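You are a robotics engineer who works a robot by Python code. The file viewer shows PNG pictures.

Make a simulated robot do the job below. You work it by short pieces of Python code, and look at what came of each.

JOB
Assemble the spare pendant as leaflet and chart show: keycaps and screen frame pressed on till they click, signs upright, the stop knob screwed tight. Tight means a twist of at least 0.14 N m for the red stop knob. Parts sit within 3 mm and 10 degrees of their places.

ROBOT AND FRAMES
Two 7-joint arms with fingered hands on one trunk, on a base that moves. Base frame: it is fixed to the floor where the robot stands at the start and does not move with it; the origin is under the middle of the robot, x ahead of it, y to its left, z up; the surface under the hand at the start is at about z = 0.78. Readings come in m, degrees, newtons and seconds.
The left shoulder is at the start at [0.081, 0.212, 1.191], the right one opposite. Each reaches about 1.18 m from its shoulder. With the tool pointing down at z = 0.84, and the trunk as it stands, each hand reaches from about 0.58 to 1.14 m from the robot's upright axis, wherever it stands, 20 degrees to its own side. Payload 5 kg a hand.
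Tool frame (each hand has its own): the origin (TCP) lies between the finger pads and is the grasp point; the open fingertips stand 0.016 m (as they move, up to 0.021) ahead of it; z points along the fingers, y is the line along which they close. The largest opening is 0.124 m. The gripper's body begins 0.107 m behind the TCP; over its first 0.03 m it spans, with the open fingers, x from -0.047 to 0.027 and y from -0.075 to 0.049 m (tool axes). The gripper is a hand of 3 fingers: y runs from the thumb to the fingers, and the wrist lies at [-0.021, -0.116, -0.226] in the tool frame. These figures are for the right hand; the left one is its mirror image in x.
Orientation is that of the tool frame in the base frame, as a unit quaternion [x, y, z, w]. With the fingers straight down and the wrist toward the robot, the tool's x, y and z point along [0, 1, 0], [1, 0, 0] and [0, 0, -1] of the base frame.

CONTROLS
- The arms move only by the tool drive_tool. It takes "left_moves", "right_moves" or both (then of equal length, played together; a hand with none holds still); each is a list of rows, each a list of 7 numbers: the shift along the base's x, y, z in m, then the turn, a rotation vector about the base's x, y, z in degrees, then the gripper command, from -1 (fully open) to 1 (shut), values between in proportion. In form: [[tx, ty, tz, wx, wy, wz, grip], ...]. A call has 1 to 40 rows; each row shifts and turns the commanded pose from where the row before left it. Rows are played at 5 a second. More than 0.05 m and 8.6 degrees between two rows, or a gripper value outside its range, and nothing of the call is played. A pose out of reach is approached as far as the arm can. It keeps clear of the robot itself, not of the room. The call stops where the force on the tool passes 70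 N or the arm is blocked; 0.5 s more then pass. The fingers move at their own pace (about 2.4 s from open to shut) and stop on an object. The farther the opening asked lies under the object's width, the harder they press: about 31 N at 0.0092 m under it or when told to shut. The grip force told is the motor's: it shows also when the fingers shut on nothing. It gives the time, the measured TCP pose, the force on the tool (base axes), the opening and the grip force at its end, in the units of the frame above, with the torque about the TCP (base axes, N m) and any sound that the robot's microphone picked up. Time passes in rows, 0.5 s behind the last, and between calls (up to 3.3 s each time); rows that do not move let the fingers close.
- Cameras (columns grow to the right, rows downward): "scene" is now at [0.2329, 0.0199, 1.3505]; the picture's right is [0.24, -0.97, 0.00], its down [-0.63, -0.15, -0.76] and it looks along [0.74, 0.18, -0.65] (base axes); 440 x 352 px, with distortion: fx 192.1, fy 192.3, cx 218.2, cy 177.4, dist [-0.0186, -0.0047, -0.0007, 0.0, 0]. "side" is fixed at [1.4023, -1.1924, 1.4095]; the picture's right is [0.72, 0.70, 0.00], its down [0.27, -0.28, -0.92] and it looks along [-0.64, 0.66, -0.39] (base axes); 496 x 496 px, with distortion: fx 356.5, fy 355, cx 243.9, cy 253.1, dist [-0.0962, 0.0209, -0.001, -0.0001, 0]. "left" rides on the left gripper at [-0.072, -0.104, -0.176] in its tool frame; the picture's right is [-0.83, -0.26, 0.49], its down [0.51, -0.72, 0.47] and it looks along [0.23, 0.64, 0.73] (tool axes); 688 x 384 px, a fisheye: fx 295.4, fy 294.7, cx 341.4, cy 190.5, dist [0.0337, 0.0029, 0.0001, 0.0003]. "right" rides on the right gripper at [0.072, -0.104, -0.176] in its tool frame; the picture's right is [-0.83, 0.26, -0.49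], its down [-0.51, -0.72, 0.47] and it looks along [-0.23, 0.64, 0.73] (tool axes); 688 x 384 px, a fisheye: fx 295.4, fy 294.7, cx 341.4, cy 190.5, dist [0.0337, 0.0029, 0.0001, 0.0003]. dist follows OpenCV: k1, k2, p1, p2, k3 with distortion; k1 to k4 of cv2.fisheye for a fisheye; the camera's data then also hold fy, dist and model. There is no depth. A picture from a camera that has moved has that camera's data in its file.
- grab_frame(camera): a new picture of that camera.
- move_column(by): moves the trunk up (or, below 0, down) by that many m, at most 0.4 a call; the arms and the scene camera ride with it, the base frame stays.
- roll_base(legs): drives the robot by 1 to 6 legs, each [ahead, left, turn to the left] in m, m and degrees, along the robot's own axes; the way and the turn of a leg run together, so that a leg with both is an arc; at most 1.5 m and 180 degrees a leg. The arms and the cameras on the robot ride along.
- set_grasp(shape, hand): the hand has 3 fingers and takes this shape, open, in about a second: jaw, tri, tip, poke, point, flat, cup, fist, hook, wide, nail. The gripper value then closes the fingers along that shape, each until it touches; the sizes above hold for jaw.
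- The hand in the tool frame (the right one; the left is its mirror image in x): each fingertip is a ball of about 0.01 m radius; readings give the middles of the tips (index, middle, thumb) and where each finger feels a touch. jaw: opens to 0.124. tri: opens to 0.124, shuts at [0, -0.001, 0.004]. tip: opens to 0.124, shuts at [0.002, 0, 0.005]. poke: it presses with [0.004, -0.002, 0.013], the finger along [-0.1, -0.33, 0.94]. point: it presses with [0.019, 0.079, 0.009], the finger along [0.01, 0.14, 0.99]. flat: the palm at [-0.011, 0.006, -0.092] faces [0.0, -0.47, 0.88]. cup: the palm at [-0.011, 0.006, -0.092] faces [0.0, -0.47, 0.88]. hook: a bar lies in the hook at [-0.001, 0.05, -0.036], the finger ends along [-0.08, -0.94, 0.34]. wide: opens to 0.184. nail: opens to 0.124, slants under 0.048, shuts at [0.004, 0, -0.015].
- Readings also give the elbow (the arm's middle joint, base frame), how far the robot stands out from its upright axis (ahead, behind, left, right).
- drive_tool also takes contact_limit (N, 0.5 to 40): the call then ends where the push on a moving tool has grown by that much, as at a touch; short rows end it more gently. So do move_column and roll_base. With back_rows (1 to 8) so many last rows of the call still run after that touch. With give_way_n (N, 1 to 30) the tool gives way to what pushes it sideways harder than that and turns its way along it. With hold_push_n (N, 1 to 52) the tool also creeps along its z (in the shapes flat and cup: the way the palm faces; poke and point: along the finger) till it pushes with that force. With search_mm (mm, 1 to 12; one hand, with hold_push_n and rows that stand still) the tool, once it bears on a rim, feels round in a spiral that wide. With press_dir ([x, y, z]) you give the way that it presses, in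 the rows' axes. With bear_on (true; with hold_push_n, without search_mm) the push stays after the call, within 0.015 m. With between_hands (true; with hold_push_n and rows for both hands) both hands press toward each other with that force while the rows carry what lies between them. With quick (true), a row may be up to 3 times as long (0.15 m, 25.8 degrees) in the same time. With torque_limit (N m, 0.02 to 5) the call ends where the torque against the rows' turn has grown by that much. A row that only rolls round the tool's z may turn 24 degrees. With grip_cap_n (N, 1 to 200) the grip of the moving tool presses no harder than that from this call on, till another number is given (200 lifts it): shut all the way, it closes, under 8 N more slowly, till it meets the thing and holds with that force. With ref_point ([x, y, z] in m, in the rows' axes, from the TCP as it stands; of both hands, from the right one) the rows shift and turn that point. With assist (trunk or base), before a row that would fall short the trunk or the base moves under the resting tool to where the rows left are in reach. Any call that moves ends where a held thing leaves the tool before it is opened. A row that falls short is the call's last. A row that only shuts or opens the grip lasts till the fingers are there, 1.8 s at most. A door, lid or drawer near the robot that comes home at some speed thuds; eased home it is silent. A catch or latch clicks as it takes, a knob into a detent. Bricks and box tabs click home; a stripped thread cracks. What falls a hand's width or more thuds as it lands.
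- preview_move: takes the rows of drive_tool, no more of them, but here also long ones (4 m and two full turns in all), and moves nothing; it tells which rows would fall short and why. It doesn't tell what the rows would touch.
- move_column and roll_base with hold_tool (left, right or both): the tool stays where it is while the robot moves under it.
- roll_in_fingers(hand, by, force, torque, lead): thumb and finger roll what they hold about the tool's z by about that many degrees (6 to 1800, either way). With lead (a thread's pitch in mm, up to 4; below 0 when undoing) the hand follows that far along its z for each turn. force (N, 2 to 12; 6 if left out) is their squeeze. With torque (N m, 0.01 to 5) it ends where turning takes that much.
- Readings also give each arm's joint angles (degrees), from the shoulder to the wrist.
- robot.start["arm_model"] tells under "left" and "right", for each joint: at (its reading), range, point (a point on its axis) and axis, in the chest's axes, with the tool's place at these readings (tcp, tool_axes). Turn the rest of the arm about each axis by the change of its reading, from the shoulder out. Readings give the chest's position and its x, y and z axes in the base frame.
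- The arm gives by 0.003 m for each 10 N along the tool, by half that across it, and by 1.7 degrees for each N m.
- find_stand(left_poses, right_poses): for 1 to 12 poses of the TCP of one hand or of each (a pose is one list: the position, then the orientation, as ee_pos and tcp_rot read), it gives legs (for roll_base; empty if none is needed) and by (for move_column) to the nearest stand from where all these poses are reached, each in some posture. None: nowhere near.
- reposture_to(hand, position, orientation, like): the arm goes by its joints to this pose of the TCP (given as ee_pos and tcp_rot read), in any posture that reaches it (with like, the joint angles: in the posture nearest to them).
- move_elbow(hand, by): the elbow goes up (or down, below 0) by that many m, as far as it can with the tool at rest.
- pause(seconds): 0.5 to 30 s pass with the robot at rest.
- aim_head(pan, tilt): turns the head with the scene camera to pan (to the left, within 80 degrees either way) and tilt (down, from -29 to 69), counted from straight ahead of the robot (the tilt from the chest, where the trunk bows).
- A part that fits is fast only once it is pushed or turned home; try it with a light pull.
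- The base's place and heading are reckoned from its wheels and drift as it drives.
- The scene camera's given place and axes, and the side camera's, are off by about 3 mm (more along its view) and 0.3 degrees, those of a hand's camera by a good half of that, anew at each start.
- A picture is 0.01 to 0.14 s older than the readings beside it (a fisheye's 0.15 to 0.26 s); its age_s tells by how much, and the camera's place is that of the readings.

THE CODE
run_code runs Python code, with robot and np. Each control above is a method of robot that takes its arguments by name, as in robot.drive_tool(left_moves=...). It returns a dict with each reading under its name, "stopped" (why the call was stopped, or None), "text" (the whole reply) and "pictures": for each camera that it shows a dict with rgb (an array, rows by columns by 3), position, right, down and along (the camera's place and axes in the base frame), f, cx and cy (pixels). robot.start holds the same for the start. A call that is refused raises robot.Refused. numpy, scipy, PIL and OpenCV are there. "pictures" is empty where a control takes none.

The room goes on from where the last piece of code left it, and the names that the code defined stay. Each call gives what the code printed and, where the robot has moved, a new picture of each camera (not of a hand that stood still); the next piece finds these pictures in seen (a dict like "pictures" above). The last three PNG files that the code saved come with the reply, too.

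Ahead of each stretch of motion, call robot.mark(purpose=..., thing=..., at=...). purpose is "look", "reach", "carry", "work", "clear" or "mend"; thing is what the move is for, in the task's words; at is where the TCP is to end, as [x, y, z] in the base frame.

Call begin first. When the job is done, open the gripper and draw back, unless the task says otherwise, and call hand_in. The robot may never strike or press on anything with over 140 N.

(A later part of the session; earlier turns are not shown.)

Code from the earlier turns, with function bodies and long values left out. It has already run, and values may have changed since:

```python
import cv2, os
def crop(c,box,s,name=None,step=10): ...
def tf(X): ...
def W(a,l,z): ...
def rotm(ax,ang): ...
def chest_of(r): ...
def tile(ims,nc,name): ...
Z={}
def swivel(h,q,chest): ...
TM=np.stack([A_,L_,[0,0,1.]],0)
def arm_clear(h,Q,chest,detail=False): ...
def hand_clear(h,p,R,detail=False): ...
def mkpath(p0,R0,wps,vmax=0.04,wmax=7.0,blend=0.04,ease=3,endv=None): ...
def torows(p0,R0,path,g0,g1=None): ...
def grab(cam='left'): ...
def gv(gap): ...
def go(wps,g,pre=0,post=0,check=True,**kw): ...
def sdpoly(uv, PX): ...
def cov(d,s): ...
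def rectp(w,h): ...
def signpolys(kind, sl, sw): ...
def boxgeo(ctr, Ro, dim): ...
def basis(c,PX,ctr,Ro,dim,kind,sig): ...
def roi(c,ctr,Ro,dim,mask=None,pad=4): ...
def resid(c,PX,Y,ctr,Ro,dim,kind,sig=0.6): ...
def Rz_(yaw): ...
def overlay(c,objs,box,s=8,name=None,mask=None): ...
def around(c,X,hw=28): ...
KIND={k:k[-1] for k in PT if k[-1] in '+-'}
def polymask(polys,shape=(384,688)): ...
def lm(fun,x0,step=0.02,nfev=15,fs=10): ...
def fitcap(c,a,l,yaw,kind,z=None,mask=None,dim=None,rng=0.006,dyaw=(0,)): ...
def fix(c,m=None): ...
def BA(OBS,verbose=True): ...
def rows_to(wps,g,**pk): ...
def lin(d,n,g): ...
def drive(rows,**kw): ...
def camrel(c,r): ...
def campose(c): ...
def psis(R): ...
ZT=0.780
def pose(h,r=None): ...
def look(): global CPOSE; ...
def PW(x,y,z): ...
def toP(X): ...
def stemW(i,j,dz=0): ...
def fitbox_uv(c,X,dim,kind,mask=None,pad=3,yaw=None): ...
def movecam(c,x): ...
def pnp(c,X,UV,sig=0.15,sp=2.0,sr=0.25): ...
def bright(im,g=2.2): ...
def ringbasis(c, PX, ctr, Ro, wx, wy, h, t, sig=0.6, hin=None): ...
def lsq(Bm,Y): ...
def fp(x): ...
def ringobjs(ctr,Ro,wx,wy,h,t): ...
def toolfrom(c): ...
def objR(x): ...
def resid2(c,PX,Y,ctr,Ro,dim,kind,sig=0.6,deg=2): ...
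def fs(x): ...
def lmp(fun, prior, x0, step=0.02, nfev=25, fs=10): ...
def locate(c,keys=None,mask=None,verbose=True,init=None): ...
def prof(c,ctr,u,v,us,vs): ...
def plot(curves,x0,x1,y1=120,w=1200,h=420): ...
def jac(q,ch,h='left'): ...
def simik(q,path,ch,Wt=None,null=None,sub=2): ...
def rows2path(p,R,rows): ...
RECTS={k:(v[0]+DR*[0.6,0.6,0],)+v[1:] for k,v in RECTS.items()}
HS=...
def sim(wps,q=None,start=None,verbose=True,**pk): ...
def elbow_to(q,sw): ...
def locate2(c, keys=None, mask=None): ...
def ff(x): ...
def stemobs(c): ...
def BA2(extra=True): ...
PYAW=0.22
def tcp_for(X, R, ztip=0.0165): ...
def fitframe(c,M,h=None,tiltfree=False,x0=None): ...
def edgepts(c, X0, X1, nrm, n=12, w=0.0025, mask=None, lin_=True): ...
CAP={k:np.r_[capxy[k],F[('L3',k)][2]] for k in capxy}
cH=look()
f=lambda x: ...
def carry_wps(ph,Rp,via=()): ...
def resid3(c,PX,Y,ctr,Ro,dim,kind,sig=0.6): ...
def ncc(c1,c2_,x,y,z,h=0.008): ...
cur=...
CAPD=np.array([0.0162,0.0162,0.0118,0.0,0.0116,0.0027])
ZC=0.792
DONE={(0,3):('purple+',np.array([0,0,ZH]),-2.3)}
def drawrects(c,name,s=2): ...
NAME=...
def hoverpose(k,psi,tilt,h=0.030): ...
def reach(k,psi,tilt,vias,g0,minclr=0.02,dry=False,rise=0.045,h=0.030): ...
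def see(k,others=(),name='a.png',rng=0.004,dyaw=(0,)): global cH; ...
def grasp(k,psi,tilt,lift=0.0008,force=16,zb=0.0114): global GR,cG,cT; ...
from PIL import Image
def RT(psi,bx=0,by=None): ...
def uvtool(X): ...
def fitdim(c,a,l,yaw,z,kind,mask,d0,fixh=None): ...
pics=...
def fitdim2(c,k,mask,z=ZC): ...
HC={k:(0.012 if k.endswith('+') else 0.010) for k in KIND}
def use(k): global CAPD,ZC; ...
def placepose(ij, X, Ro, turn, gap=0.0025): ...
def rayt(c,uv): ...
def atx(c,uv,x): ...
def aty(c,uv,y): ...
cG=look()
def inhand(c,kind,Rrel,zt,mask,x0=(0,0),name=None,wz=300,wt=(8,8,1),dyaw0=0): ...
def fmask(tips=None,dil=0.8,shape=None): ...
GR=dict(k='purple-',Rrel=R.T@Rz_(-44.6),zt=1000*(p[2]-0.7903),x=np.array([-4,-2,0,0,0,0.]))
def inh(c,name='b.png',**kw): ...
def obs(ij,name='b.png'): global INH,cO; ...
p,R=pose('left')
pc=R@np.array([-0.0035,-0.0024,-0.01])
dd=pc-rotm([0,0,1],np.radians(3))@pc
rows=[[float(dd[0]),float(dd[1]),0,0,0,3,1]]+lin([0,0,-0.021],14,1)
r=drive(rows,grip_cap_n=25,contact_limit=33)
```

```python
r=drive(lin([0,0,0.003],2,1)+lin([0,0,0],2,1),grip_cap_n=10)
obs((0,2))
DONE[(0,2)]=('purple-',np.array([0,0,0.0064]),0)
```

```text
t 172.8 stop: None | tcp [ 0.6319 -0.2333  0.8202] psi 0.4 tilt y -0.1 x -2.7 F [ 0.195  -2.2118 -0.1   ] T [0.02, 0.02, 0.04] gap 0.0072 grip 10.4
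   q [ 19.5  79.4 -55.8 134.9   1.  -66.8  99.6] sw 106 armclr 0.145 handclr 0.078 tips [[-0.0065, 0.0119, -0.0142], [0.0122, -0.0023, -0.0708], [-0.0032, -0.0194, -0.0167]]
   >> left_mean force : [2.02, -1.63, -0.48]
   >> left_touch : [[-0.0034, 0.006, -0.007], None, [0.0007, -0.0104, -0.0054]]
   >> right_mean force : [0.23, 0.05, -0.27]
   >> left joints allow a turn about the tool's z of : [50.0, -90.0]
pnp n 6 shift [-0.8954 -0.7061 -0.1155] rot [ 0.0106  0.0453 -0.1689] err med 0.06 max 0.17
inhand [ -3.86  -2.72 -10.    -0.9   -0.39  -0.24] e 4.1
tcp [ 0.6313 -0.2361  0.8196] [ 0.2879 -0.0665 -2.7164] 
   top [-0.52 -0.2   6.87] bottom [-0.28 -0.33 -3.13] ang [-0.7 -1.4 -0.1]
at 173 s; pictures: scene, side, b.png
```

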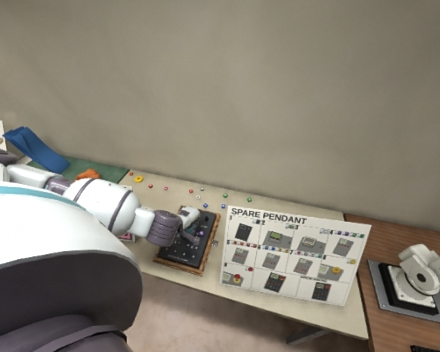

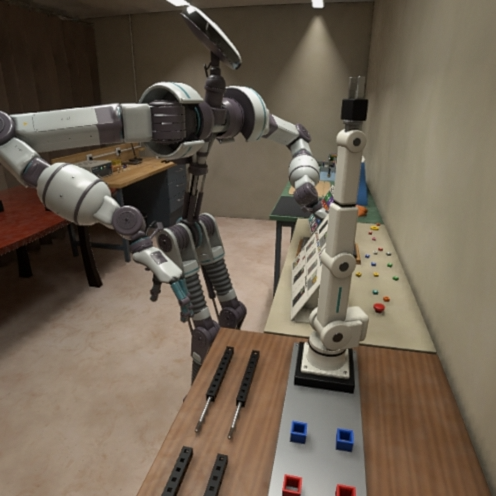

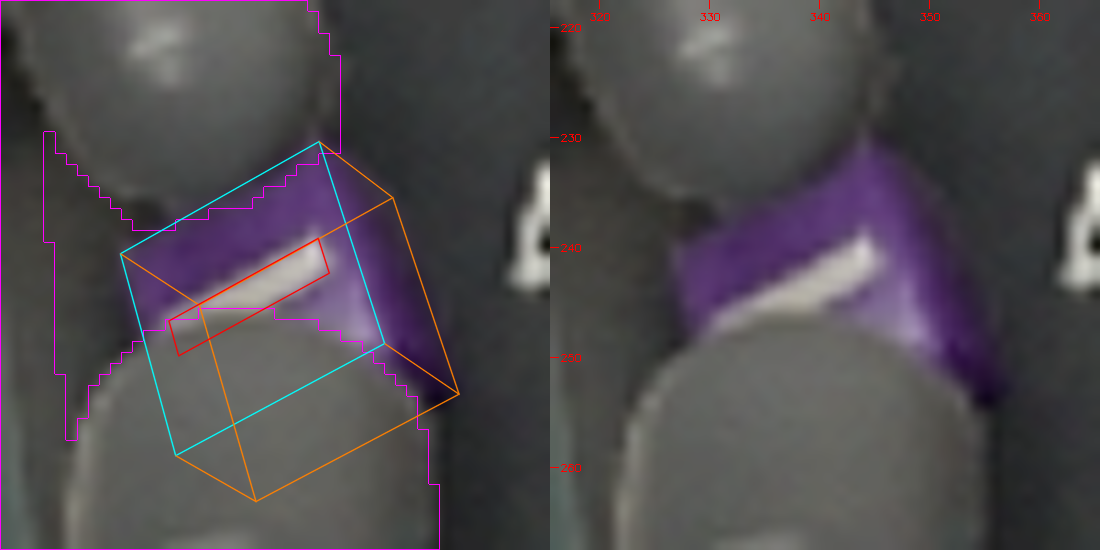

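```python
r=drive(lin([0,0,0.002],1,1)+lin([0,0,0],2,1))
obs((0,2),None)
print(HS)
```

```text
t 173.5 stop: None | tcp [ 0.6323 -0.2344  0.8206] psi 0.4 tilt y -0.1 x -2.7 F [ 0.4527 -2.3654 -3.6   ] T [-0.04, -0.01, 0.0] gap 0.0072 grip 10.2
   q [ 19.5  79.6 -55.7 135.    1.1 -66.8  99.6] sw 106 armclr 0.145 handclr 0.077 tips [[-0.0065, 0.0119, -0.0142], [0.0122, -0.0023, -0.0708], [-0.0032, -0.0194, -0.0167]]
   >> left_mean force : [0.57, -2.16, -3.68]
   >> left_touch : [[-0.001, 0.0051, -0.0072], None, [0.0005, -0.0112, -0.0056]]
   >> right_mean force : [-0.37, -0.01, 0.16]
   >> left joints allow a turn about the tool's z of : [50.0, -90.0]
pnp n 6 shift [ 0.3001 -0.7172 -1.3546] rot [-0.0968  0.1692 -0.0909] err med 0.12 max 0.17
inhand [ -3.75  -2.85 -10.    -0.71  -0.19   0.18] e 4.9
tcp [ 0.6313 -0.2364  0.8198] [ 0.2514 -0.101  -2.6649] 
   top [-0.65 -0.33  7.08] bottom [-0.49 -0.42 -2.92] ang [-0.5 -0.9  0.1]
[[-0.021 -0.083 -0.182  0.043]
 [-0.015 -0.05  -0.14   0.038]
 [-0.01  -0.02  -0.118  0.037]
 [-0.008  0.015 -0.105  0.034]
 [ 0.012  0.04  -0.09   0.016]
 [-0.018  0.04  -0.09   0.016]
 [ 0.004  0.045 -0.05   0.013]
 [-0.016  0.04  -0.045  0.013]
 [ 0.002  0.032 -0.02   0.011]
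 [ 0.    -0.055 -0.11   0.022]
 [ 0.    -0.05  -0.055  0.016]
 [ 0.    -0.035 -0.022  0.013]
 [ 0.072 -0.104 -0.176  0.028]
 [ 0.03  -0.095 -0.18   0.02 ]]
at 174 s; pictures: scene, side
```

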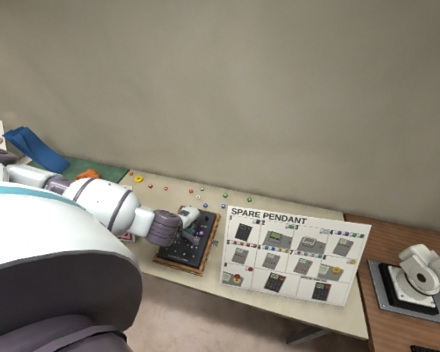

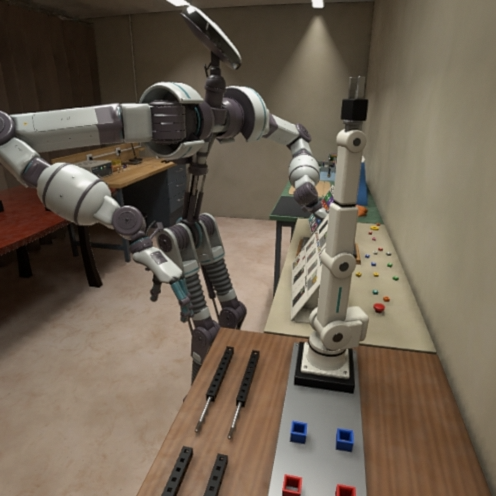

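```python
HS_TIP=HS.copy()
NF=np.array([[-3.4,24,-15,9],[-3,45,-17,11],[-2,70,-35,12],[-2,65,-60,13],[-2.5,-25,-17,10],[-2.5,-53,-29,13],[0,-58,-60,17]])/1000*[-1,1,1,1]
HS_NAIL=np.r_[HS_TIP[[0,1,2,3,4,5,7,9,12,13]],NF];HS=HS_NAIL
CAP['green-']=np.array([0.886,-0.432,-52.])
def npose(k,psi,tilt,by=None,H=None,pos=None):
    # TCP pose for the nail pinch: nails H below the cap's top
    R=RT(psi,tilt,by);H=0.0043 if H is None else H
    P=W(*(CAP[k][:2] if pos is None else pos),ZT+0.0003+HC[k]-H)
    return P-R@NAILC,R
NAILC=np.array([-0.0030,-0.0022,-0.0062])
def trypick(k,psi,tilt,sws=(None,),q0=None):
    ch=chest_of(cur);p,R=npose(k,psi,tilt)
    q,s_,cl=sim([(pose('left')[0]+[0,0,0.035],pose('left')[1]),(W(0.68,-0.235,0.858),RT(-35)),(W(0.76,-0.27,0.86),RT(-75)),(p+[0,0,0.06],R),(p,R)],verbose=False)
    out=[]
    for sw in sws:
        qq=q if sw is None else elbow_to(q,sw)[0]
        if qq is None: out.append('%s:none'%sw);continue
        da=arm_clear('left',qq,ch,True);rng=Z['left']['rng'];jm=np.minimum(qq-rng[:,0],rng[:,1]-qq)
        out.append('sw%.0f %.0f(%s) jm%d'%(swivel('left',qq,ch),1000*min(da.values()),min(da,key=da.get),jm.min()))
    dh=hand_clear('left',p,R,True);print(k,psi,tilt,'hand %.0f(%s)'%(1000*min(dh.values()),min(dh,key=dh.get)),out)
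for k,lst in {'green-':[(-97,8),(-97,12),(-97,16)],'green+':[(-115,15),(-115,20),(-115,25),(-70,10),(-70,15)],'red-':[(-48,0),(-48,10),(-48,18),(-93,5),(-93,10)],'gray':[(-64,15),(-64,25),(-109,15),(-109,20),(-90,15)],'orange-':[(-83,15),(-83,22)],'red+':[(-100,0),(-100,10),(-100,20)],'pink':[(-90,0),(-90,10)],'white':[(-82,0),(-82,8)],'blue-':[(-113,0),(-113,8)],'blue+':[(-90,0)],'yellow-':[(-86,0)],'yellow+':[(-122,0),(-122,8),(-32,0)],'teal':[(-82,0)],'orange+':[(-72,0)]}.items():
    for ps,tl in lst: trypick(k,ps,tl,(None,100,110,120))
```

```text
green- -97 8 hand -0(wall) ['sw74 -15(wall) jm62', 'sw100 -13(wall) jm48', 'sw110 -10(wall) jm35', 'sw120 -6(wall) jm18']
green- -97 12 hand 12(wall) ['sw75 -1(wall) jm61', 'sw100 1(wall) jm52', 'sw110 4(wall) jm36', 'sw120 8(wall) jm20']
green- -97 16 hand 24(wall) ['sw76 13(wall) jm59', 'sw100 14(wall) jm52', 'sw110 17(wall) jm36', 'sw120 23(wall) jm22']
green+ -115 15 hand -3(wall) ['sw80 -18(wall) jm54', 'sw100 -15(wall) jm38', 'sw110 -13(wall) jm27', 'sw120 -11(wall) jm13']
green+ -115 20 hand 11(wall) ['sw81 -1(wall) jm57', 'sw100 2(wall) jm38', 'sw110 5(wall) jm25', 'sw120 4(wall) jm11']
green+ -115 25 hand 24(wall) ['sw82 4(chart) jm56', 'sw100 19(wall) jm37', 'sw110 22(wall) jm23', 'sw120 19(wall) jm7']
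green+ -70 10 hand 18(wall) ['sw86 20(chart) jm52', 'sw100 47(wall) jm52', 'sw110 46(wall) jm41', 'sw120 47(wall) jm22']
green+ -70 15 hand 22(wall) ['sw87 20(chart) jm49', 'sw100 49(chart) jm49', 'sw110 60(wall) jm41', 'sw120 59(wall) jm21']
red- -48 0 hand 15(wall) ['sw103 15(chart) jm54', 'sw100 10(chart) jm54', 'sw110 28(chart) jm54', 'sw120 46(chart) jm33']
red- -48 10 hand 19(wall) ['sw104 15(chart) jm49', 'sw100 8(chart) jm49', 'sw110 25(chart) jm49', 'sw120 42(chart) jm30']
red- -48 18 hand 22(wall) ['sw104 11(chart) jm45', 'sw100 6(chart) jm45', 'sw110 21(chart) jm45', 'sw120 34(chart) jm30']
red- -93 5 hand 19(wall) ['sw93 16(wall) jm47', 'sw100 18(wall) jm40', 'sw110 16(wall) jm29', 'sw120 13(wall) jm16']
red- -93 10 hand 35(wall) ['sw95 17(chart) jm46', 'sw100 28(chart) jm41', 'sw110 35(wall) jm29', 'sw120 32(wall) jm16']
gray -64 15 hand 5(wall) ['sw96 8(chart) jm53', 'sw100 15(chart) jm53', 'sw110 35(chart) jm53', 'sw120 54(chart) jm27']
gray -64 25 hand 11(wall) ['sw97 -4(chart) jm48', 'sw100 1(chart) jm48', 'sw110 20(chart) jm48', 'sw120 40(chart) jm27']
gray -109 15 hand -7(wall) ['sw86 -14(wall) jm50', 'sw100 -11(wall) jm36', 'sw110 -13(wall) jm25', 'sw120 -16(wall) jm12']
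gray -109 20 hand 7(wall) ['sw87 4(wall) jm48', 'sw100 6(wall) jm35', 'sw110 4(wall) jm23', 'sw120 1(wall) jm10']
gray -90 15 hand 22(wall) ['sw91 9(chart) jm53', 'sw100 27(wall) jm43', 'sw110 30(wall) jm30', 'sw120 25(wall) jm14']
orange- -83 15 hand 21(wall) ['sw-96 31(wall) jm0', 'sw100 29(chart) jm14', 'sw110 32(wall) jm14', 'sw120 32(wall) jm6']
orange- -83 22 hand 26(wall) ['sw102 15(chart) jm21', 'sw100 13(chart) jm23', 'sw110 21(chart) jm12', 'sw120 29(chart) jm2']
red+ -100 0 hand 20(wall) ['sw99 2(wall) jm35', 'sw100 2(wall) jm35', 'sw110 1(wall) jm28', 'sw120 -0(wall) jm19']
red+ -100 10 hand 50(wall) ['sw106 34(chart) jm30', 'sw100 24(chart) jm36', 'sw110 38(wall) jm26', 'sw120 37(wall) jm15']
red+ -100 20 hand 67(chartb) ['sw114 28(chart) jm18', 'sw100 8(chart) jm32', 'sw110 23(chart) jm22', 'sw120 37(chart) jm10']
pink -90 0 hand 20(wall) ['sw99 11(wall) jm38', 'sw100 11(wall) jm37', 'sw110 10(wall) jm27', 'sw120 8(wall) jm16']
pink -90 10 hand 51(wall) ['sw105 29(chart) jm32', 'sw100 21(chart) jm37', 'sw110 38(chart) jm26', 'sw120 45(wall) jm14']
white -82 0 hand 50(wall) ['sw95 13(chart) jm51', 'sw100 25(chart) jm46', 'sw110 44(chart) jm34', 'sw120 49(wall) jm20']
white -82 8 hand 71(wall) ['sw98 10(chart) jm54', 'sw100 14(chart) jm52', 'sw110 33(chart) jm40', 'sw120 52(chart) jm23']
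blue- -113 0 hand 40(wall) ['sw87 13(chart) jm47', 'sw100 18(wall) jm43', 'sw110 20(wall) jm33', 'sw120 23(wall) jm22']
blue- -113 8 hand 63(wall) ['sw90 6(chart) jm53', 'sw100 30(chart) jm44', 'sw110 48(wall) jm34', 'sw120 52(wall) jm22']
blue+ -90 0 hand 68(wall) ['sw86 18(chart) jm52', 'sw100 50(chart) jm52', 'sw110 57(wall) jm40', 'sw120 62(wall) jm22']
yellow- -86 0 hand 63(wall) ['sw79 45(chart) jm53', 'sw100 47(wall) jm53', 'sw110 49(wall) jm36', 'sw120 54(wall) jm20']
yellow+ -122 0 hand 24(leafb) ['sw76 46(wall) jm47', 'sw100 49(wall) jm46', 'sw110 51(wall) jm34', 'sw120 53(wall) jm20']
yellow+ -122 8 hand 20(leafb) ['sw78 54(chart) jm49', 'sw100 73(wall) jm49', 'sw110 76(wall) jm34', 'sw120 79(wall) jm19']
yellow+ -32 0 hand -1(leaf) ['sw72 -9(leaf) jm30', 'sw100 2(leaf) jm30', 'sw110 7(leaf) jm28', 'sw120 3(leaf) jm13']
teal -82 0 hand 35(leafb) ['sw70 45(leaf) jm53', 'sw100 66(wall) jm44', 'sw110 66(wall) jm31', 'sw120 67(wall) jm18']
orange+ -72 0 hand 46(leafb) ['sw66 29(leaf) jm58', 'sw100 53(wall) jm43', 'sw110 52(wall) jm30', 'sw120 52(wall) jm19']
at 174 s; pictures: none, as the robot has not moved
```

```python
print(RECTS['leaf'])
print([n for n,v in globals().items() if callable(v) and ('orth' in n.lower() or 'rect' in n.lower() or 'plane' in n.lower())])
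cs=grab('scene');crop(cs,(215,195,380,315),8,'a.png',0)
Image.fromarray(cv2.resize(pics['R_']['rgb'],None,fx=2,fy=2,interpolation=cv2.INTER_CUBIC)).save('b.png')
```

```text
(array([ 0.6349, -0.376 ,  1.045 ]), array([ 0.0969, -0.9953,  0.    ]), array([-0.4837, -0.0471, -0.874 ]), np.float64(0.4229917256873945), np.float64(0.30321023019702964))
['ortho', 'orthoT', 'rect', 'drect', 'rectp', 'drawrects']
at 174 s; pictures: a.png, b.png
```

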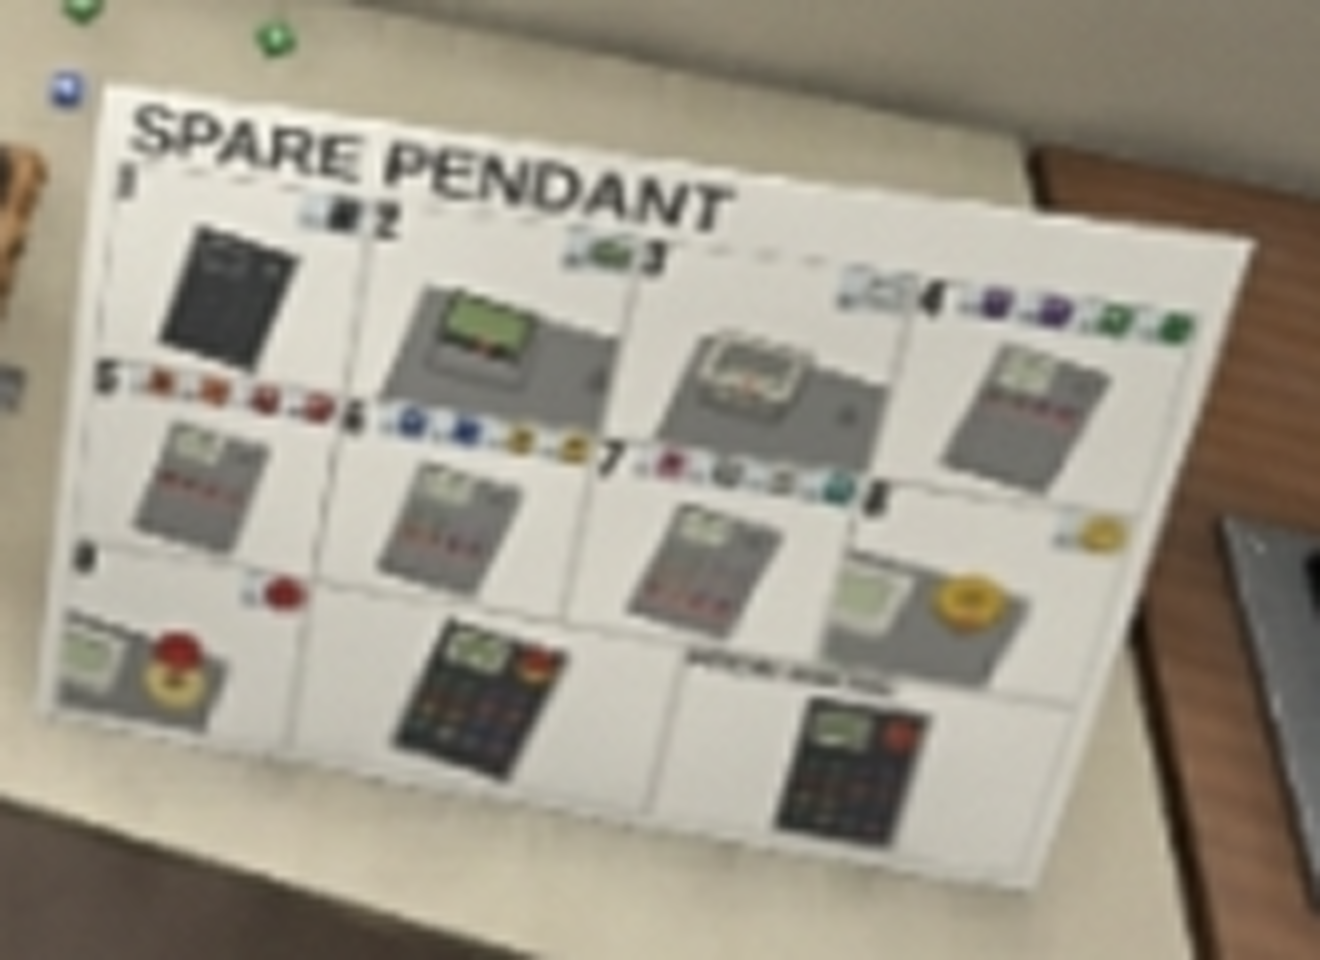

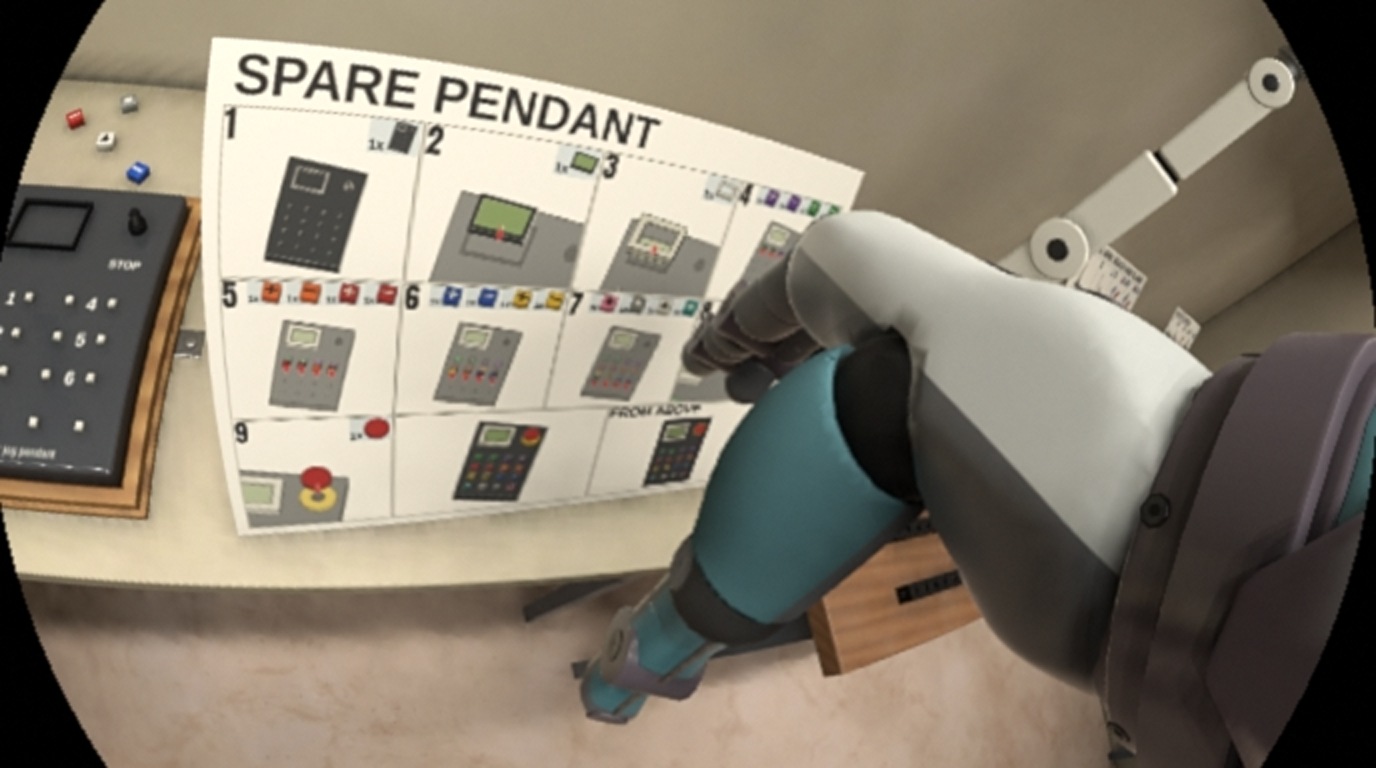

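```python
GO=gv(0.028)
def nreach(k,psi,tilt,vias,by=None,h=0.018,rise=0.035,minclr=0.012,dry=False,g0=None,gap=0.028,q=None,purpose='reach'):
    use(k);p0,R0=pose('left');pg,Rg=npose(k,psi,tilt,by);ph=pg+[0,0,h]
    wps=[(p0+[0,0,rise],R0)]+list(vias)+[(ph+[0,0,0.025],Rg),(ph,Rg)]
    q1,s_,cl=sim(wps,q);q2,s2,cl2=sim([(pg,Rg)],q1,s_)
    if dry: return q2,s2
    assert min(cl,cl2)>minclr
    robot.mark(purpose=purpose,thing=NAME.get(k,k),at=pg.tolist())
    rows=rows_to(wps,gv(gap))+lin([0,0,0],1,gv(gap))
    if g0 is not None:
        rows[0][6]=g0;rows=[[0,0,0,0,0,0,g0]]+rows
    r=drive(rows)
    nsee(k)
def nsee(k,others=(),name='a.png',rng=0.0045,dyaw=(-8,0,8)):
    global cH
    cH=look();p,R=pose('left');ims=[];m=fmask(dil=1.5)
    for kk in tuple(others)+(k,):
        use(kk);v=fitcap(cH,*CAP[kk],KIND[kk],mask=m,rng=rng,dyaw=dyaw);print(kk,np.array(v),'was',CAP[kk],'tool',np.round(1000*R.T@(W(v[0],v[1],ZC)-p),1));CAP[kk]=np.array(v[:3])
        cb=dict(cH);cb['rgb']=bright(cH['rgb'],1.4)
        ims.append(overlay(cb,[(W(v[0],v[1],ZC),Rz_(v[2]),CAPD,KIND[kk])],around(cH,W(v[0],v[1],ZC),24),9,mask=m))
    tile(ims,min(3,len(ims)),name)
V1=[(W(0.68,-0.235,0.856),RT(-33)),(W(0.79,-0.33,0.858),RT(-72,6))]
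for ps,tl in((-85,12),(-82,12),(-85,15)):
    nreach('green-',ps,tl,V1,dry=True)
```

```text
rows 19 arm 0.020(wall,row 17) hand 0.026(wall,row 17) jointmargin 5(j4) maxdq 15 min|q6| 31 sw_end 79 qend [ 55.  52. -61.  88.  80. -41. -47.]
rows 2 arm 0.021(wall,row 0) hand 0.026(wall,row 0) jointmargin 56(j4) maxdq 1 min|q6| 40 sw_end 79 qend [ 54.  51. -61.  86.  81. -40. -48.]
rows 19 arm 0.026(wall,row 17) hand 0.024(wall,row 17) jointmargin 5(j4) maxdq 15 min|q6| 31 sw_end 79 qend [ 55.  52. -61.  89.  77. -40. -41.]
rows 2 arm 0.026(wall,row 0) hand 0.024(wall,row 0) jointmargin 55(j4) maxdq 1 min|q6| 39 sw_end 79 qend [ 54.  51. -62.  87.  77. -39. -43.]
rows 19 arm 0.031(wall,row 17) hand 0.028(wall,row 17) jointmargin 5(j4) maxdq 15 min|q6| 31 sw_end 80 qend [ 55.  52. -62.  90.  76. -39. -45.]
rows 2 arm 0.031(wall,row 0) hand 0.028(wall,row 0) jointmargin 55(j4) maxdq 1 min|q6| 38 sw_end 80 qend [ 54.  52. -62.  88.  77. -38. -46.]
at 174 s; pictures: none, as the robot has not moved
```

```python
nreach('green-',-85,13,V1,g0=gv(0.018))
```

```text
rows 19 arm 0.024(wall,row 17) hand 0.027(wall,row 17) jointmargin 5(j4) maxdq 15 min|q6| 31 sw_end 79 qend [ 55.  52. -61.  89.  79. -40. -46.]
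rows 2 arm 0.024(wall,row 0) hand 0.027(wall,row 0) jointmargin 56(j4) maxdq 1 min|q6| 39 sw_end 79 qend [ 54.  51. -62.  87.  79. -39. -47.]
t 179.3 stop: None | tcp [ 0.8923 -0.4339  0.7977] psi -85.1 tilt y 12.8 x -1.5 F [-0.1223  0.7714 -0.5   ] T [0.01, 0.03, -0.02] gap 0.0275 grip 0.1
   q [ 54.7  51.7 -60.8  88.3  79.2 -40.6 -46.3] sw 79 armclr 0.023 handclr 0.025 tips [[-0.0038, 0.0243, -0.0139], [0.0129, -0.0056, -0.0562], [-0.0025, -0.0254, -0.0161]]
   >> left joints allow a turn about the tool's z of : [160.0, -270.0]
green- [  0.8883  -0.4317 -52.2635  11.3837] was [  0.886  -0.432 -52.   ] tool [-5.7 -2.7  6.7]
at 179 s; pictures: scene, left, side, a.png
```

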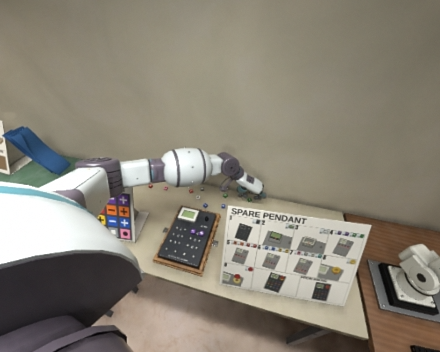

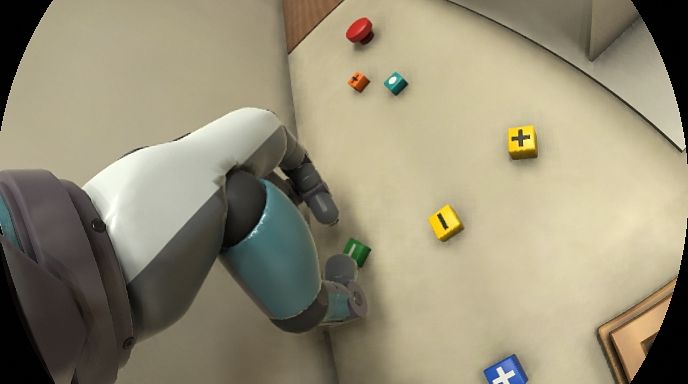

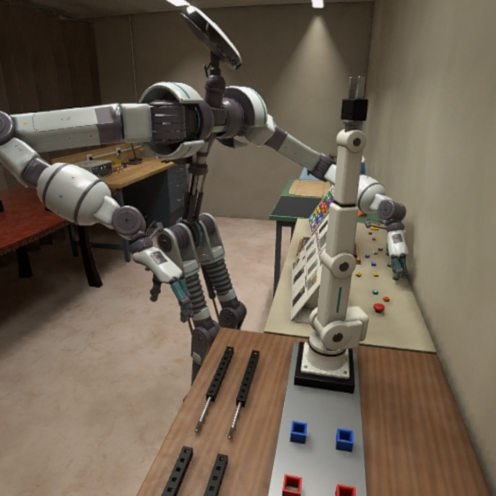

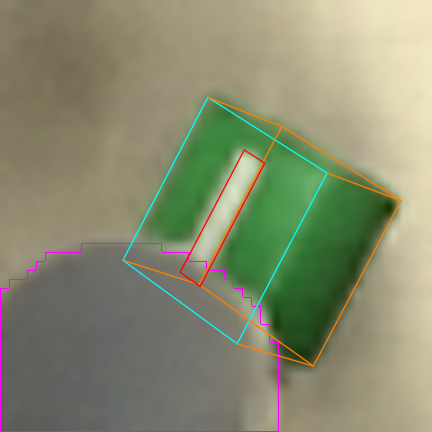

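```python
def ngrasp(k,psi,tilt,by=None,H=None,force=5,gap=0.028):
    global cG,GR
    use(k);pg,Rg=npose(k,psi,tilt,by,H);g=gv(gap)
    rows=rows_to([(pg,Rg)],g,vmax=0.007,ease=2)+[[0,0,0,0,0,0,1]]*2
    r=drive(rows,grip_cap_n=force,contact_limit=8)
    cG=look();p,R=toolfrom(cG)
    X=W(*CAP[k][:2],ZC);loc=1000*R.T@(X-p)
    GR=dict(k=k,Rrel=R.T@Rz_(CAP[k][2]),zt=loc[2],x=np.r_[loc,0,0,0]);print('expected',np.round(loc,1))
    x,e,X,Ro=inh(cG);GR['x']=x;GR['X']=R.T@(X-p);GR['Ro']=R.T@Ro
    return r
pg,Rg=npose('green-',-85,13)
pos2=(0.838,-0.478)
p1,R1=npose('green-',-42,13,pos=pos2);p2,R2=npose('green-',-98,0,pos=pos2)
q,s_,_=sim([(pg,Rg)]);q,s_,_=sim([(p1,R1)],q,s_);q,s_,_=sim([(p2,R2)],q,s_)
ngrasp('green-',-85,13,force=4)
```

```text
rows 2 arm 0.022(wall,row 0) hand 0.025(wall,row 1) jointmargin 56(j4) maxdq 1 min|q6| 40 sw_end 79 qend [ 54.  51. -61.  87.  79. -40. -48.]
rows 9 arm 0.029(wall,row 0) hand 0.006(leafb,row 8) jointmargin 42(j4) maxdq 15 min|q6| 38 sw_end 63 qend [ 41.  43. -51. 102.  20. -58.  26.]
rows 11 arm -0.000(wall,row 10) hand 0.008(leafb,row 0) jointmargin 42(j4) maxdq 12 min|q6| 44 sw_end 74 qend [ 56.  44. -60.  81.  93. -56. -60.]
t 182.0 stop: None | tcp [ 0.8902 -0.4316  0.7812] psi -85.1 tilt y 12.8 x -1.5 F [0.0842 0.5319 1.3   ] T [-0.02, 0.01, 0.01] gap 0.0151 grip 4.5
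   q [ 53.7  51.1 -60.8  87.   79.4 -39.6 -47.7] sw 79 armclr 0.024 handclr 0.027 tips [[-0.0053, 0.0161, -0.0139], [0.013, -0.0049, -0.0646], [-0.0026, -0.0213, -0.0161]]
   >> left_mean force : [0.26, 0.05, 0.3]
   >> left_touch : [[-0.0029, 0.0104, -0.0094], None, [0.0011, -0.0142, -0.0062]]
   >> right_mean force : [0.28, -0.09, -0.04]
   >> left joints allow a turn about the tool's z of : [160.0, -270.0]
expected [-0.5  0.3 -9.7]
inhand [-0.37 -1.69 -9.74  0.    1.16  3.97] e 7.3
at 182 s; pictures: scene, left, side, b.png
```

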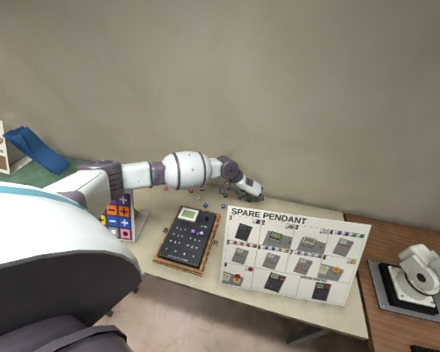

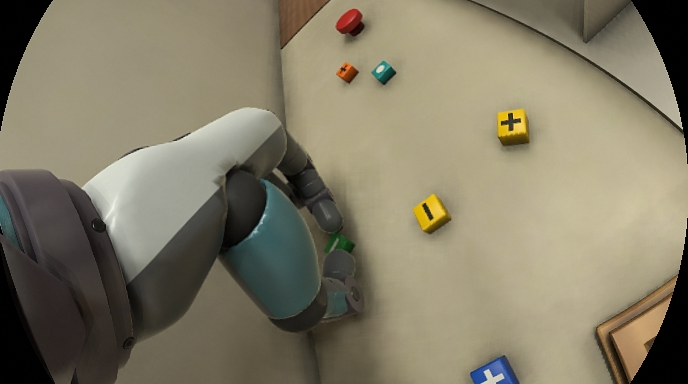

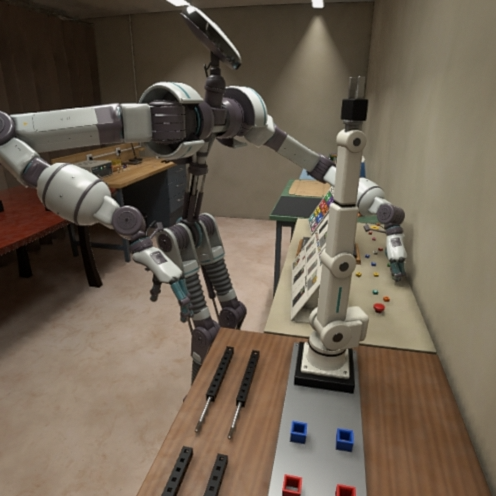

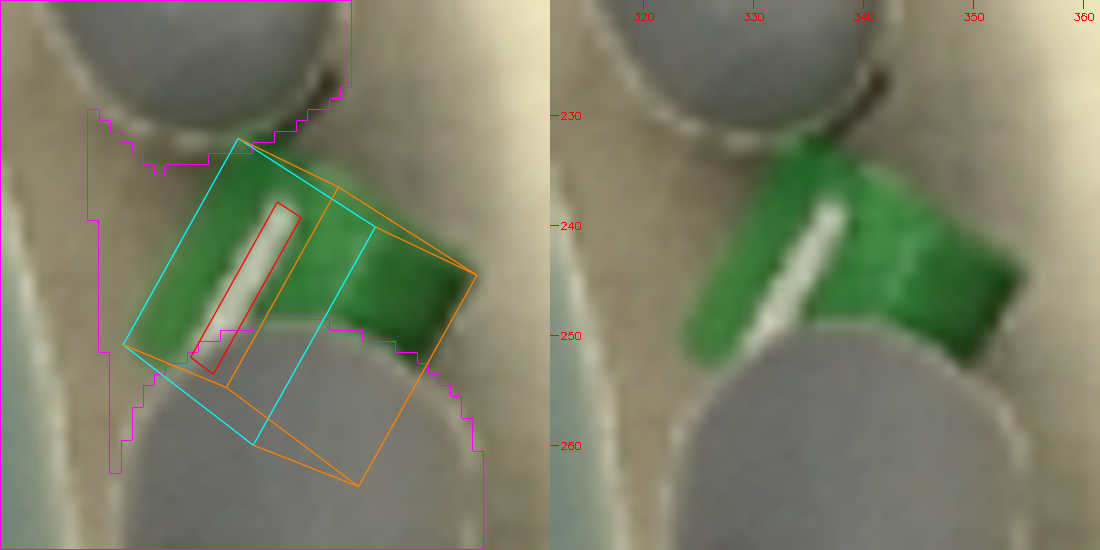

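```python
res=[]
for a in (0.80,0.825,0.845,0.855):
  for l in (-0.35,-0.37,-0.39,-0.46,-0.48):
    others=[np.linalg.norm(np.array([a,l])-CAP[k][:2]) for k in('yellow-','yellow+','blue+','green+','teal')]
    if min(others)<0.04: continue
    for D in (45,55):
      for tl in (0,6):
        p1,R1=npose('green-',-85+D,13,pos=(a,l));p2,R2=npose('green-',-52.3+D-90,tl,pos=(a,l))
        q,s_,c1=sim([(p1,R1)],verbose=False);q,s_,c2=sim([(p2,R2)],q,s_,verbose=False)
        res.append((min(c1,c2),a,l,D,tl,c1,c2,min(others)))
for r_ in sorted(res,reverse=True)[:14]: print(np.round(r_,3))
```

```text
[ 0.029  0.8   -0.37  45.     6.     0.029  0.035  0.048]
[ 0.029  0.8   -0.37  45.     0.     0.029  0.034  0.048]
[ 0.028  0.825 -0.37  45.     6.     0.028  0.035  0.047]
[ 0.027  0.825 -0.37  55.     6.     0.027  0.033  0.047]
[ 0.027  0.825 -0.37  55.     0.     0.027  0.032  0.047]
[ 0.023  0.845 -0.35  55.     6.     0.023  0.025  0.052]
[ 0.023  0.845 -0.37  55.     6.     0.023  0.025  0.055]
[ 0.02   0.8   -0.37  55.     6.     0.02   0.024  0.048]
[ 0.02   0.8   -0.37  55.     0.     0.02   0.024  0.048]
[ 0.02   0.845 -0.35  45.     6.     0.027  0.02   0.052]
[ 0.019  0.845 -0.37  45.     6.     0.027  0.019  0.055]
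[ 0.017  0.845 -0.35  55.     0.     0.023  0.017  0.052]
[ 0.017  0.825 -0.37  45.     0.     0.028  0.017  0.047]
[ 0.017  0.845 -0.37  55.     0.     0.023  0.017  0.055]
at 182 s; pictures: none, as the robot has not moved
```

```python
p,R=pose('left');Xc=p+R@GR['X'];D=55;pos2=(0.843,-0.388)
R1=rotm([0,0,1],np.radians(D))@R;p1=W(*pos2,0)-R1@GR['X'];p1[2]=p[2]
p2,R2=npose('green-',-52.3+D-90,5,pos=pos2);p2=p2+[0,0,0.002]
w1=[((p+p1)/2+[0,0,0.0015],rotm([0,0,1],np.radians(D*0.45))@R),(p1,R1)]
q,s_,c1=sim(w1);q,s_,c2=sim([(p2,R2)],q,s_);assert min(c1,c2)>0.014
robot.mark(purpose='carry',thing='green minus keycap',at=p1.tolist())
rows=rows_to(w1,1,vmax=0.012,ease=2,wmax=8)+[[0,0,0,0,0,0,1],[0,0,0,0,0,0,GO],[0,0,0.001,0,0,0,GO]]
pp=p1+[0,0,0.001];rows+=torows(pp,R1,mkpath(pp,R1,[(p2,R2)],ease=1,wmax=8),GO)+lin([0,0,0],1,GO)
r=drive(rows)
CAP['green-']=np.array([*pos2,-52.3+D]);nsee('green-',('yellow-',))
```

```text
rows 11 arm 0.030(wall,row 0) hand 0.026(leafb,row 10) jointmargin 38(j4) maxdq 13 min|q6| 37 sw_end 67 qend [ 35.  49. -45. 105.  17. -61.  36.]
rows 11 arm 0.035(wall,row 10) hand 0.028(wall,row 0) jointmargin 38(j4) maxdq 14 min|q6| 38 sw_end 82 qend [ 51.  55. -59.  89.  90. -45. -54.]
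t 187.5 stop: None | tcp [ 0.8474 -0.39    0.7807] psi -87.9 tilt y 5.4 x -1.2 F [-0.4824  0.7532 -0.2   ] T [-0.03, 0.0, 0.0] gap 0.0287 grip 0.0
   q [ 51.6  55.5 -59.9  89.   90.6 -44.6 -54.4] sw 82 armclr 0.035 handclr 0.048 tips [[-0.0049, 0.0249, -0.0139], [0.0121, -0.0039, -0.0573], [-0.003, -0.0254, -0.016]]
   >> left joints allow a turn about the tool's z of : [150.0, -290.0]
yellow- [ 0.8154 -0.4156  4.3681 16.236 ] was [ 0.8151 -0.416   4.4   ] tool [-32.   23.4 -11.5]
green- [ 0.8443 -0.3884  4.9162 13.7538] was [ 0.843 -0.388  2.7  ] tool [-2.2 -2.7 -9.3]
at 187 s; pictures: scene, left, side, a.png
```

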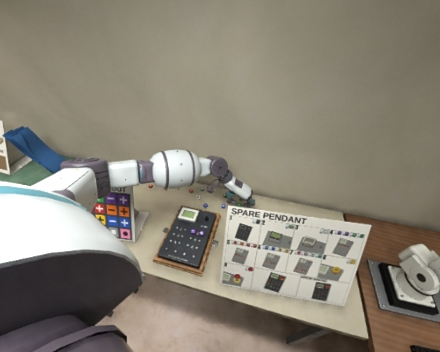

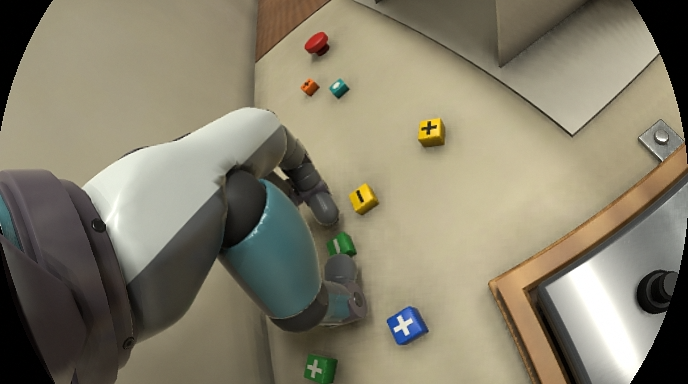

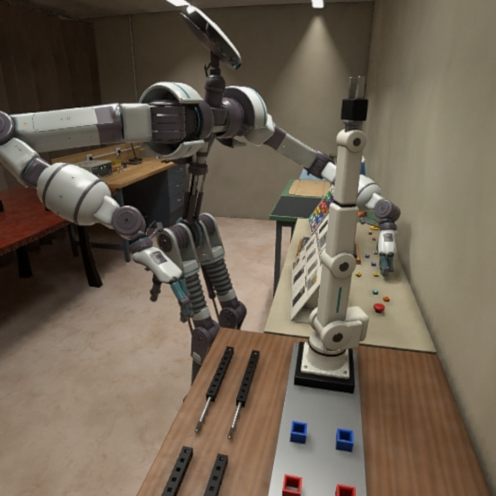

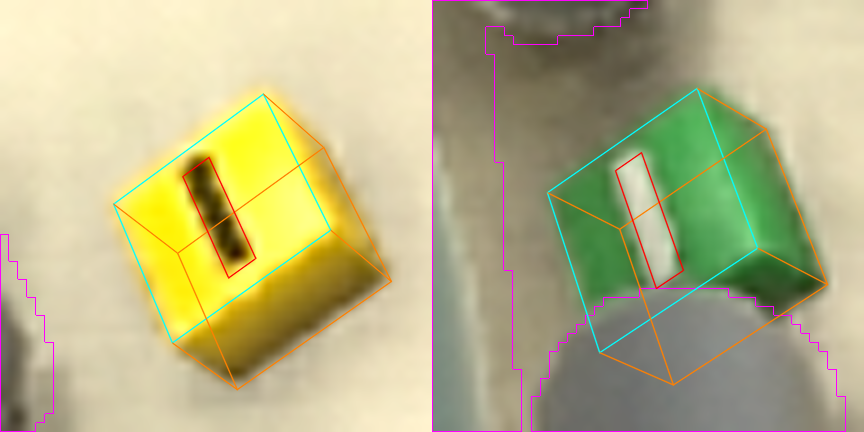

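```python
NAILC=np.array([-0.002,-0.0022,-0.0062])
robot.mark(purpose='reach',thing='green minus keycap',at=npose('green-',-86,5)[0].tolist())
ngrasp('green-',-85.5,5,H=0.0046)
```

```text
t 189.2 stop: None | tcp [ 0.8446 -0.3917  0.7796] psi -85.3 tilt y 4.6 x -1.5 F [-0.5864  1.1645  0.8   ] T [-0.02, 0.0, 0.01] gap 0.0096 grip 4.6
   q [ 51.2  55.7 -60.   89.6  89.1 -43.3 -50.8] sw 82 armclr 0.039 handclr 0.052 tips [[-0.0056, 0.013, -0.0137], [0.0131, -0.0037, -0.0619], [-0.0028, -0.0189, -0.017]]
   >> left_mean force : [-0.02, -0.07, 0.71]
   >> left_touch : [[-0.0031, 0.0057, -0.0089], None, [-0.0046, -0.0109, -0.0115]]
   >> right_mean force : [-0.01, -0.14, 0.2]
   >> left joints allow a turn about the tool's z of : [150.0, -160.0]
expected [ -0.1  -2.8 -10.8]
inhand [ -1.16  -1.89 -10.79  -1.4    1.51  -1.51] e 7.5
at 189 s; pictures: scene, left, side, b.png
```

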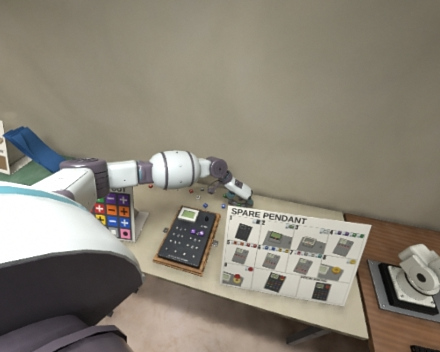

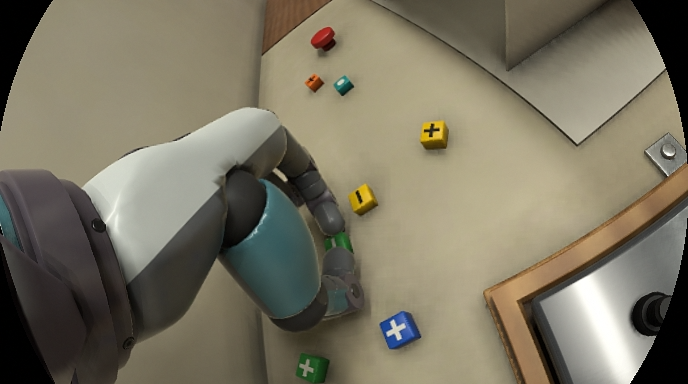

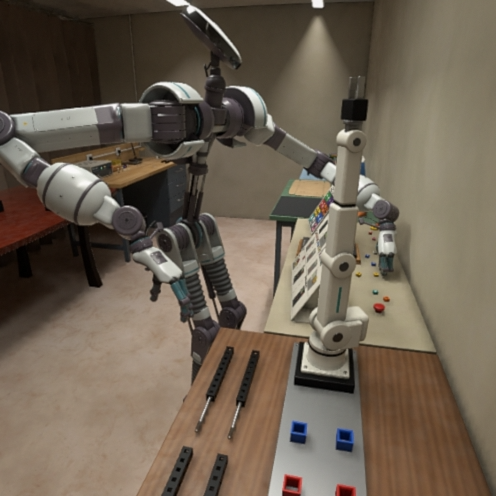

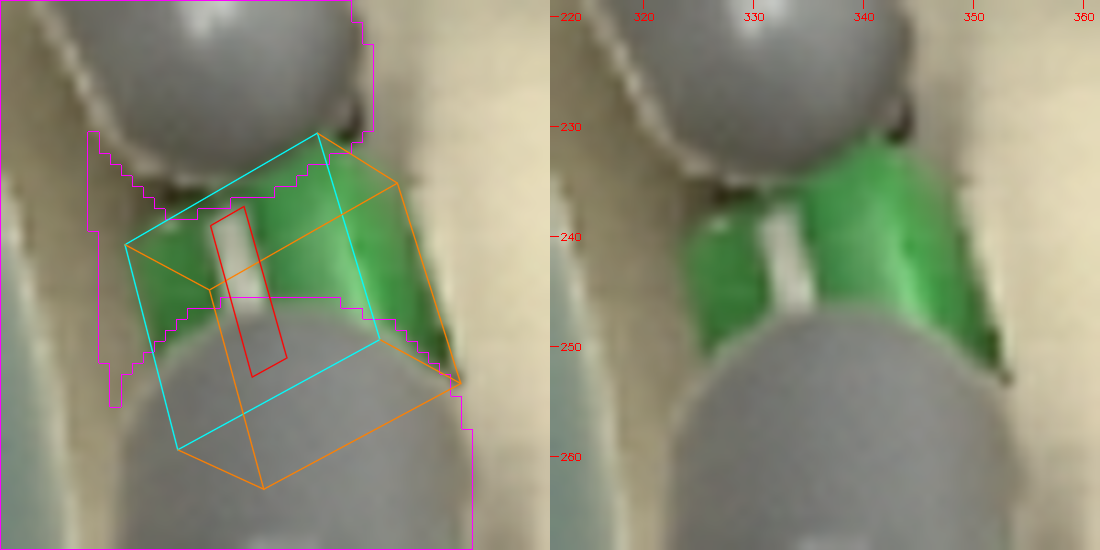

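```python
def placepose(ij,yawt=0,gap=0.003,level=False):
    p,R=pose('left');Ro=R@GR['Ro'];y=TM@Ro[:,0];yaw=np.degrees(np.arctan2(y[1],y[0]))
    d=(yawt+PYAW-yaw+180)%360-180
    Rp=rotm([0,0,1],np.radians(d))@R
    return stemW(*ij,CAPD[2]+gap)-Rp@GR['X'],Rp
def ncarry(ij,vias,yawt=0,gap=0.003,ztr=0.856,rise=0.05,minclr=0.012,dry=False,vmax=0.033):
    p,R=pose('left');php,Rp=placepose(ij,yawt,gap);p1=p+[0,0,0.004]
    wps=[(p+[0,0,rise],R)]+[(v[0],v[1] if v[1] is not None else Rp) for v in vias]+[(np.r_[php[:2],ztr],Rp),(php,Rp)]
    q,s_,cl=sim(wps,start=(p1,R),vmax=vmax);print(tf(php),psis(Rp))
    if dry: return
    assert cl>minclr
    robot.mark(purpose='carry',thing=NAME[GR['k']],at=(php-[0,0,gap+0.003]).tolist())
    rows=[[0,0,0.004,0,0,0,1]]+torows(p1,R,mkpath(p1,R,wps,vmax=vmax),1)+lin([0,0,0],1,1)
    r=drive(rows)
    if r['stopped'] is None: obs(ij)
GR['zt']+=0.5
ncarry((0,0),[(W(0.77,-0.30,0.860),None)])
```

```text
rows 15 arm 0.019(chart,row 14) hand 0.049(chart,row 14) jointmargin 25(j4) maxdq 7 min|q6| 22 sw_end 122 qend [ 33.  93. -65. 117. 121. -22. -81.]
[ 0.6305 -0.1699  0.825 ] [-88.5682   4.7865  -1.459 ]
t 192.9 stop: None | tcp [ 0.6308 -0.1681  0.8253] psi -88.4 tilt y 4.7 x -1.5 F [ 0.8424 -0.735  -1.    ] T [-0.01, 0.02, -0.01] gap 0.009 grip 4.9
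   q [ 30.7  92.8 -63.2 116.7 121.7 -22.3 -82.4] sw 123 armclr 0.019 handclr 0.048 tips [[-0.0056, 0.013, -0.0137], [0.012, -0.003, -0.0691], [-0.003, -0.0195, -0.0162]]
   >> left_touch : [[-0.0037, 0.0047, -0.0071], None, [-0.0019, -0.0117, -0.0105]]
   >> left joints allow a turn about the tool's z of : [160.0, -10.0]
pnp n 12 shift [ 0.1882 -0.0867 -0.6994] rot [ 0.0744  0.0867 -0.0931] err med 0.08 max 0.15
inhand [ -0.91  -1.91 -10.28  -0.19   1.36   0.19] e 5.4
tcp [ 0.6314 -0.17    0.8246] [-88.5206   4.6033  -1.4708] 
   top [ 1.23 -0.12 12.1 ] bottom [ 1.44 -0.08  2.1 ] ang [ 0.2 -1.2  1.4]
at 193 s; pictures: scene, left, side, b.png
```

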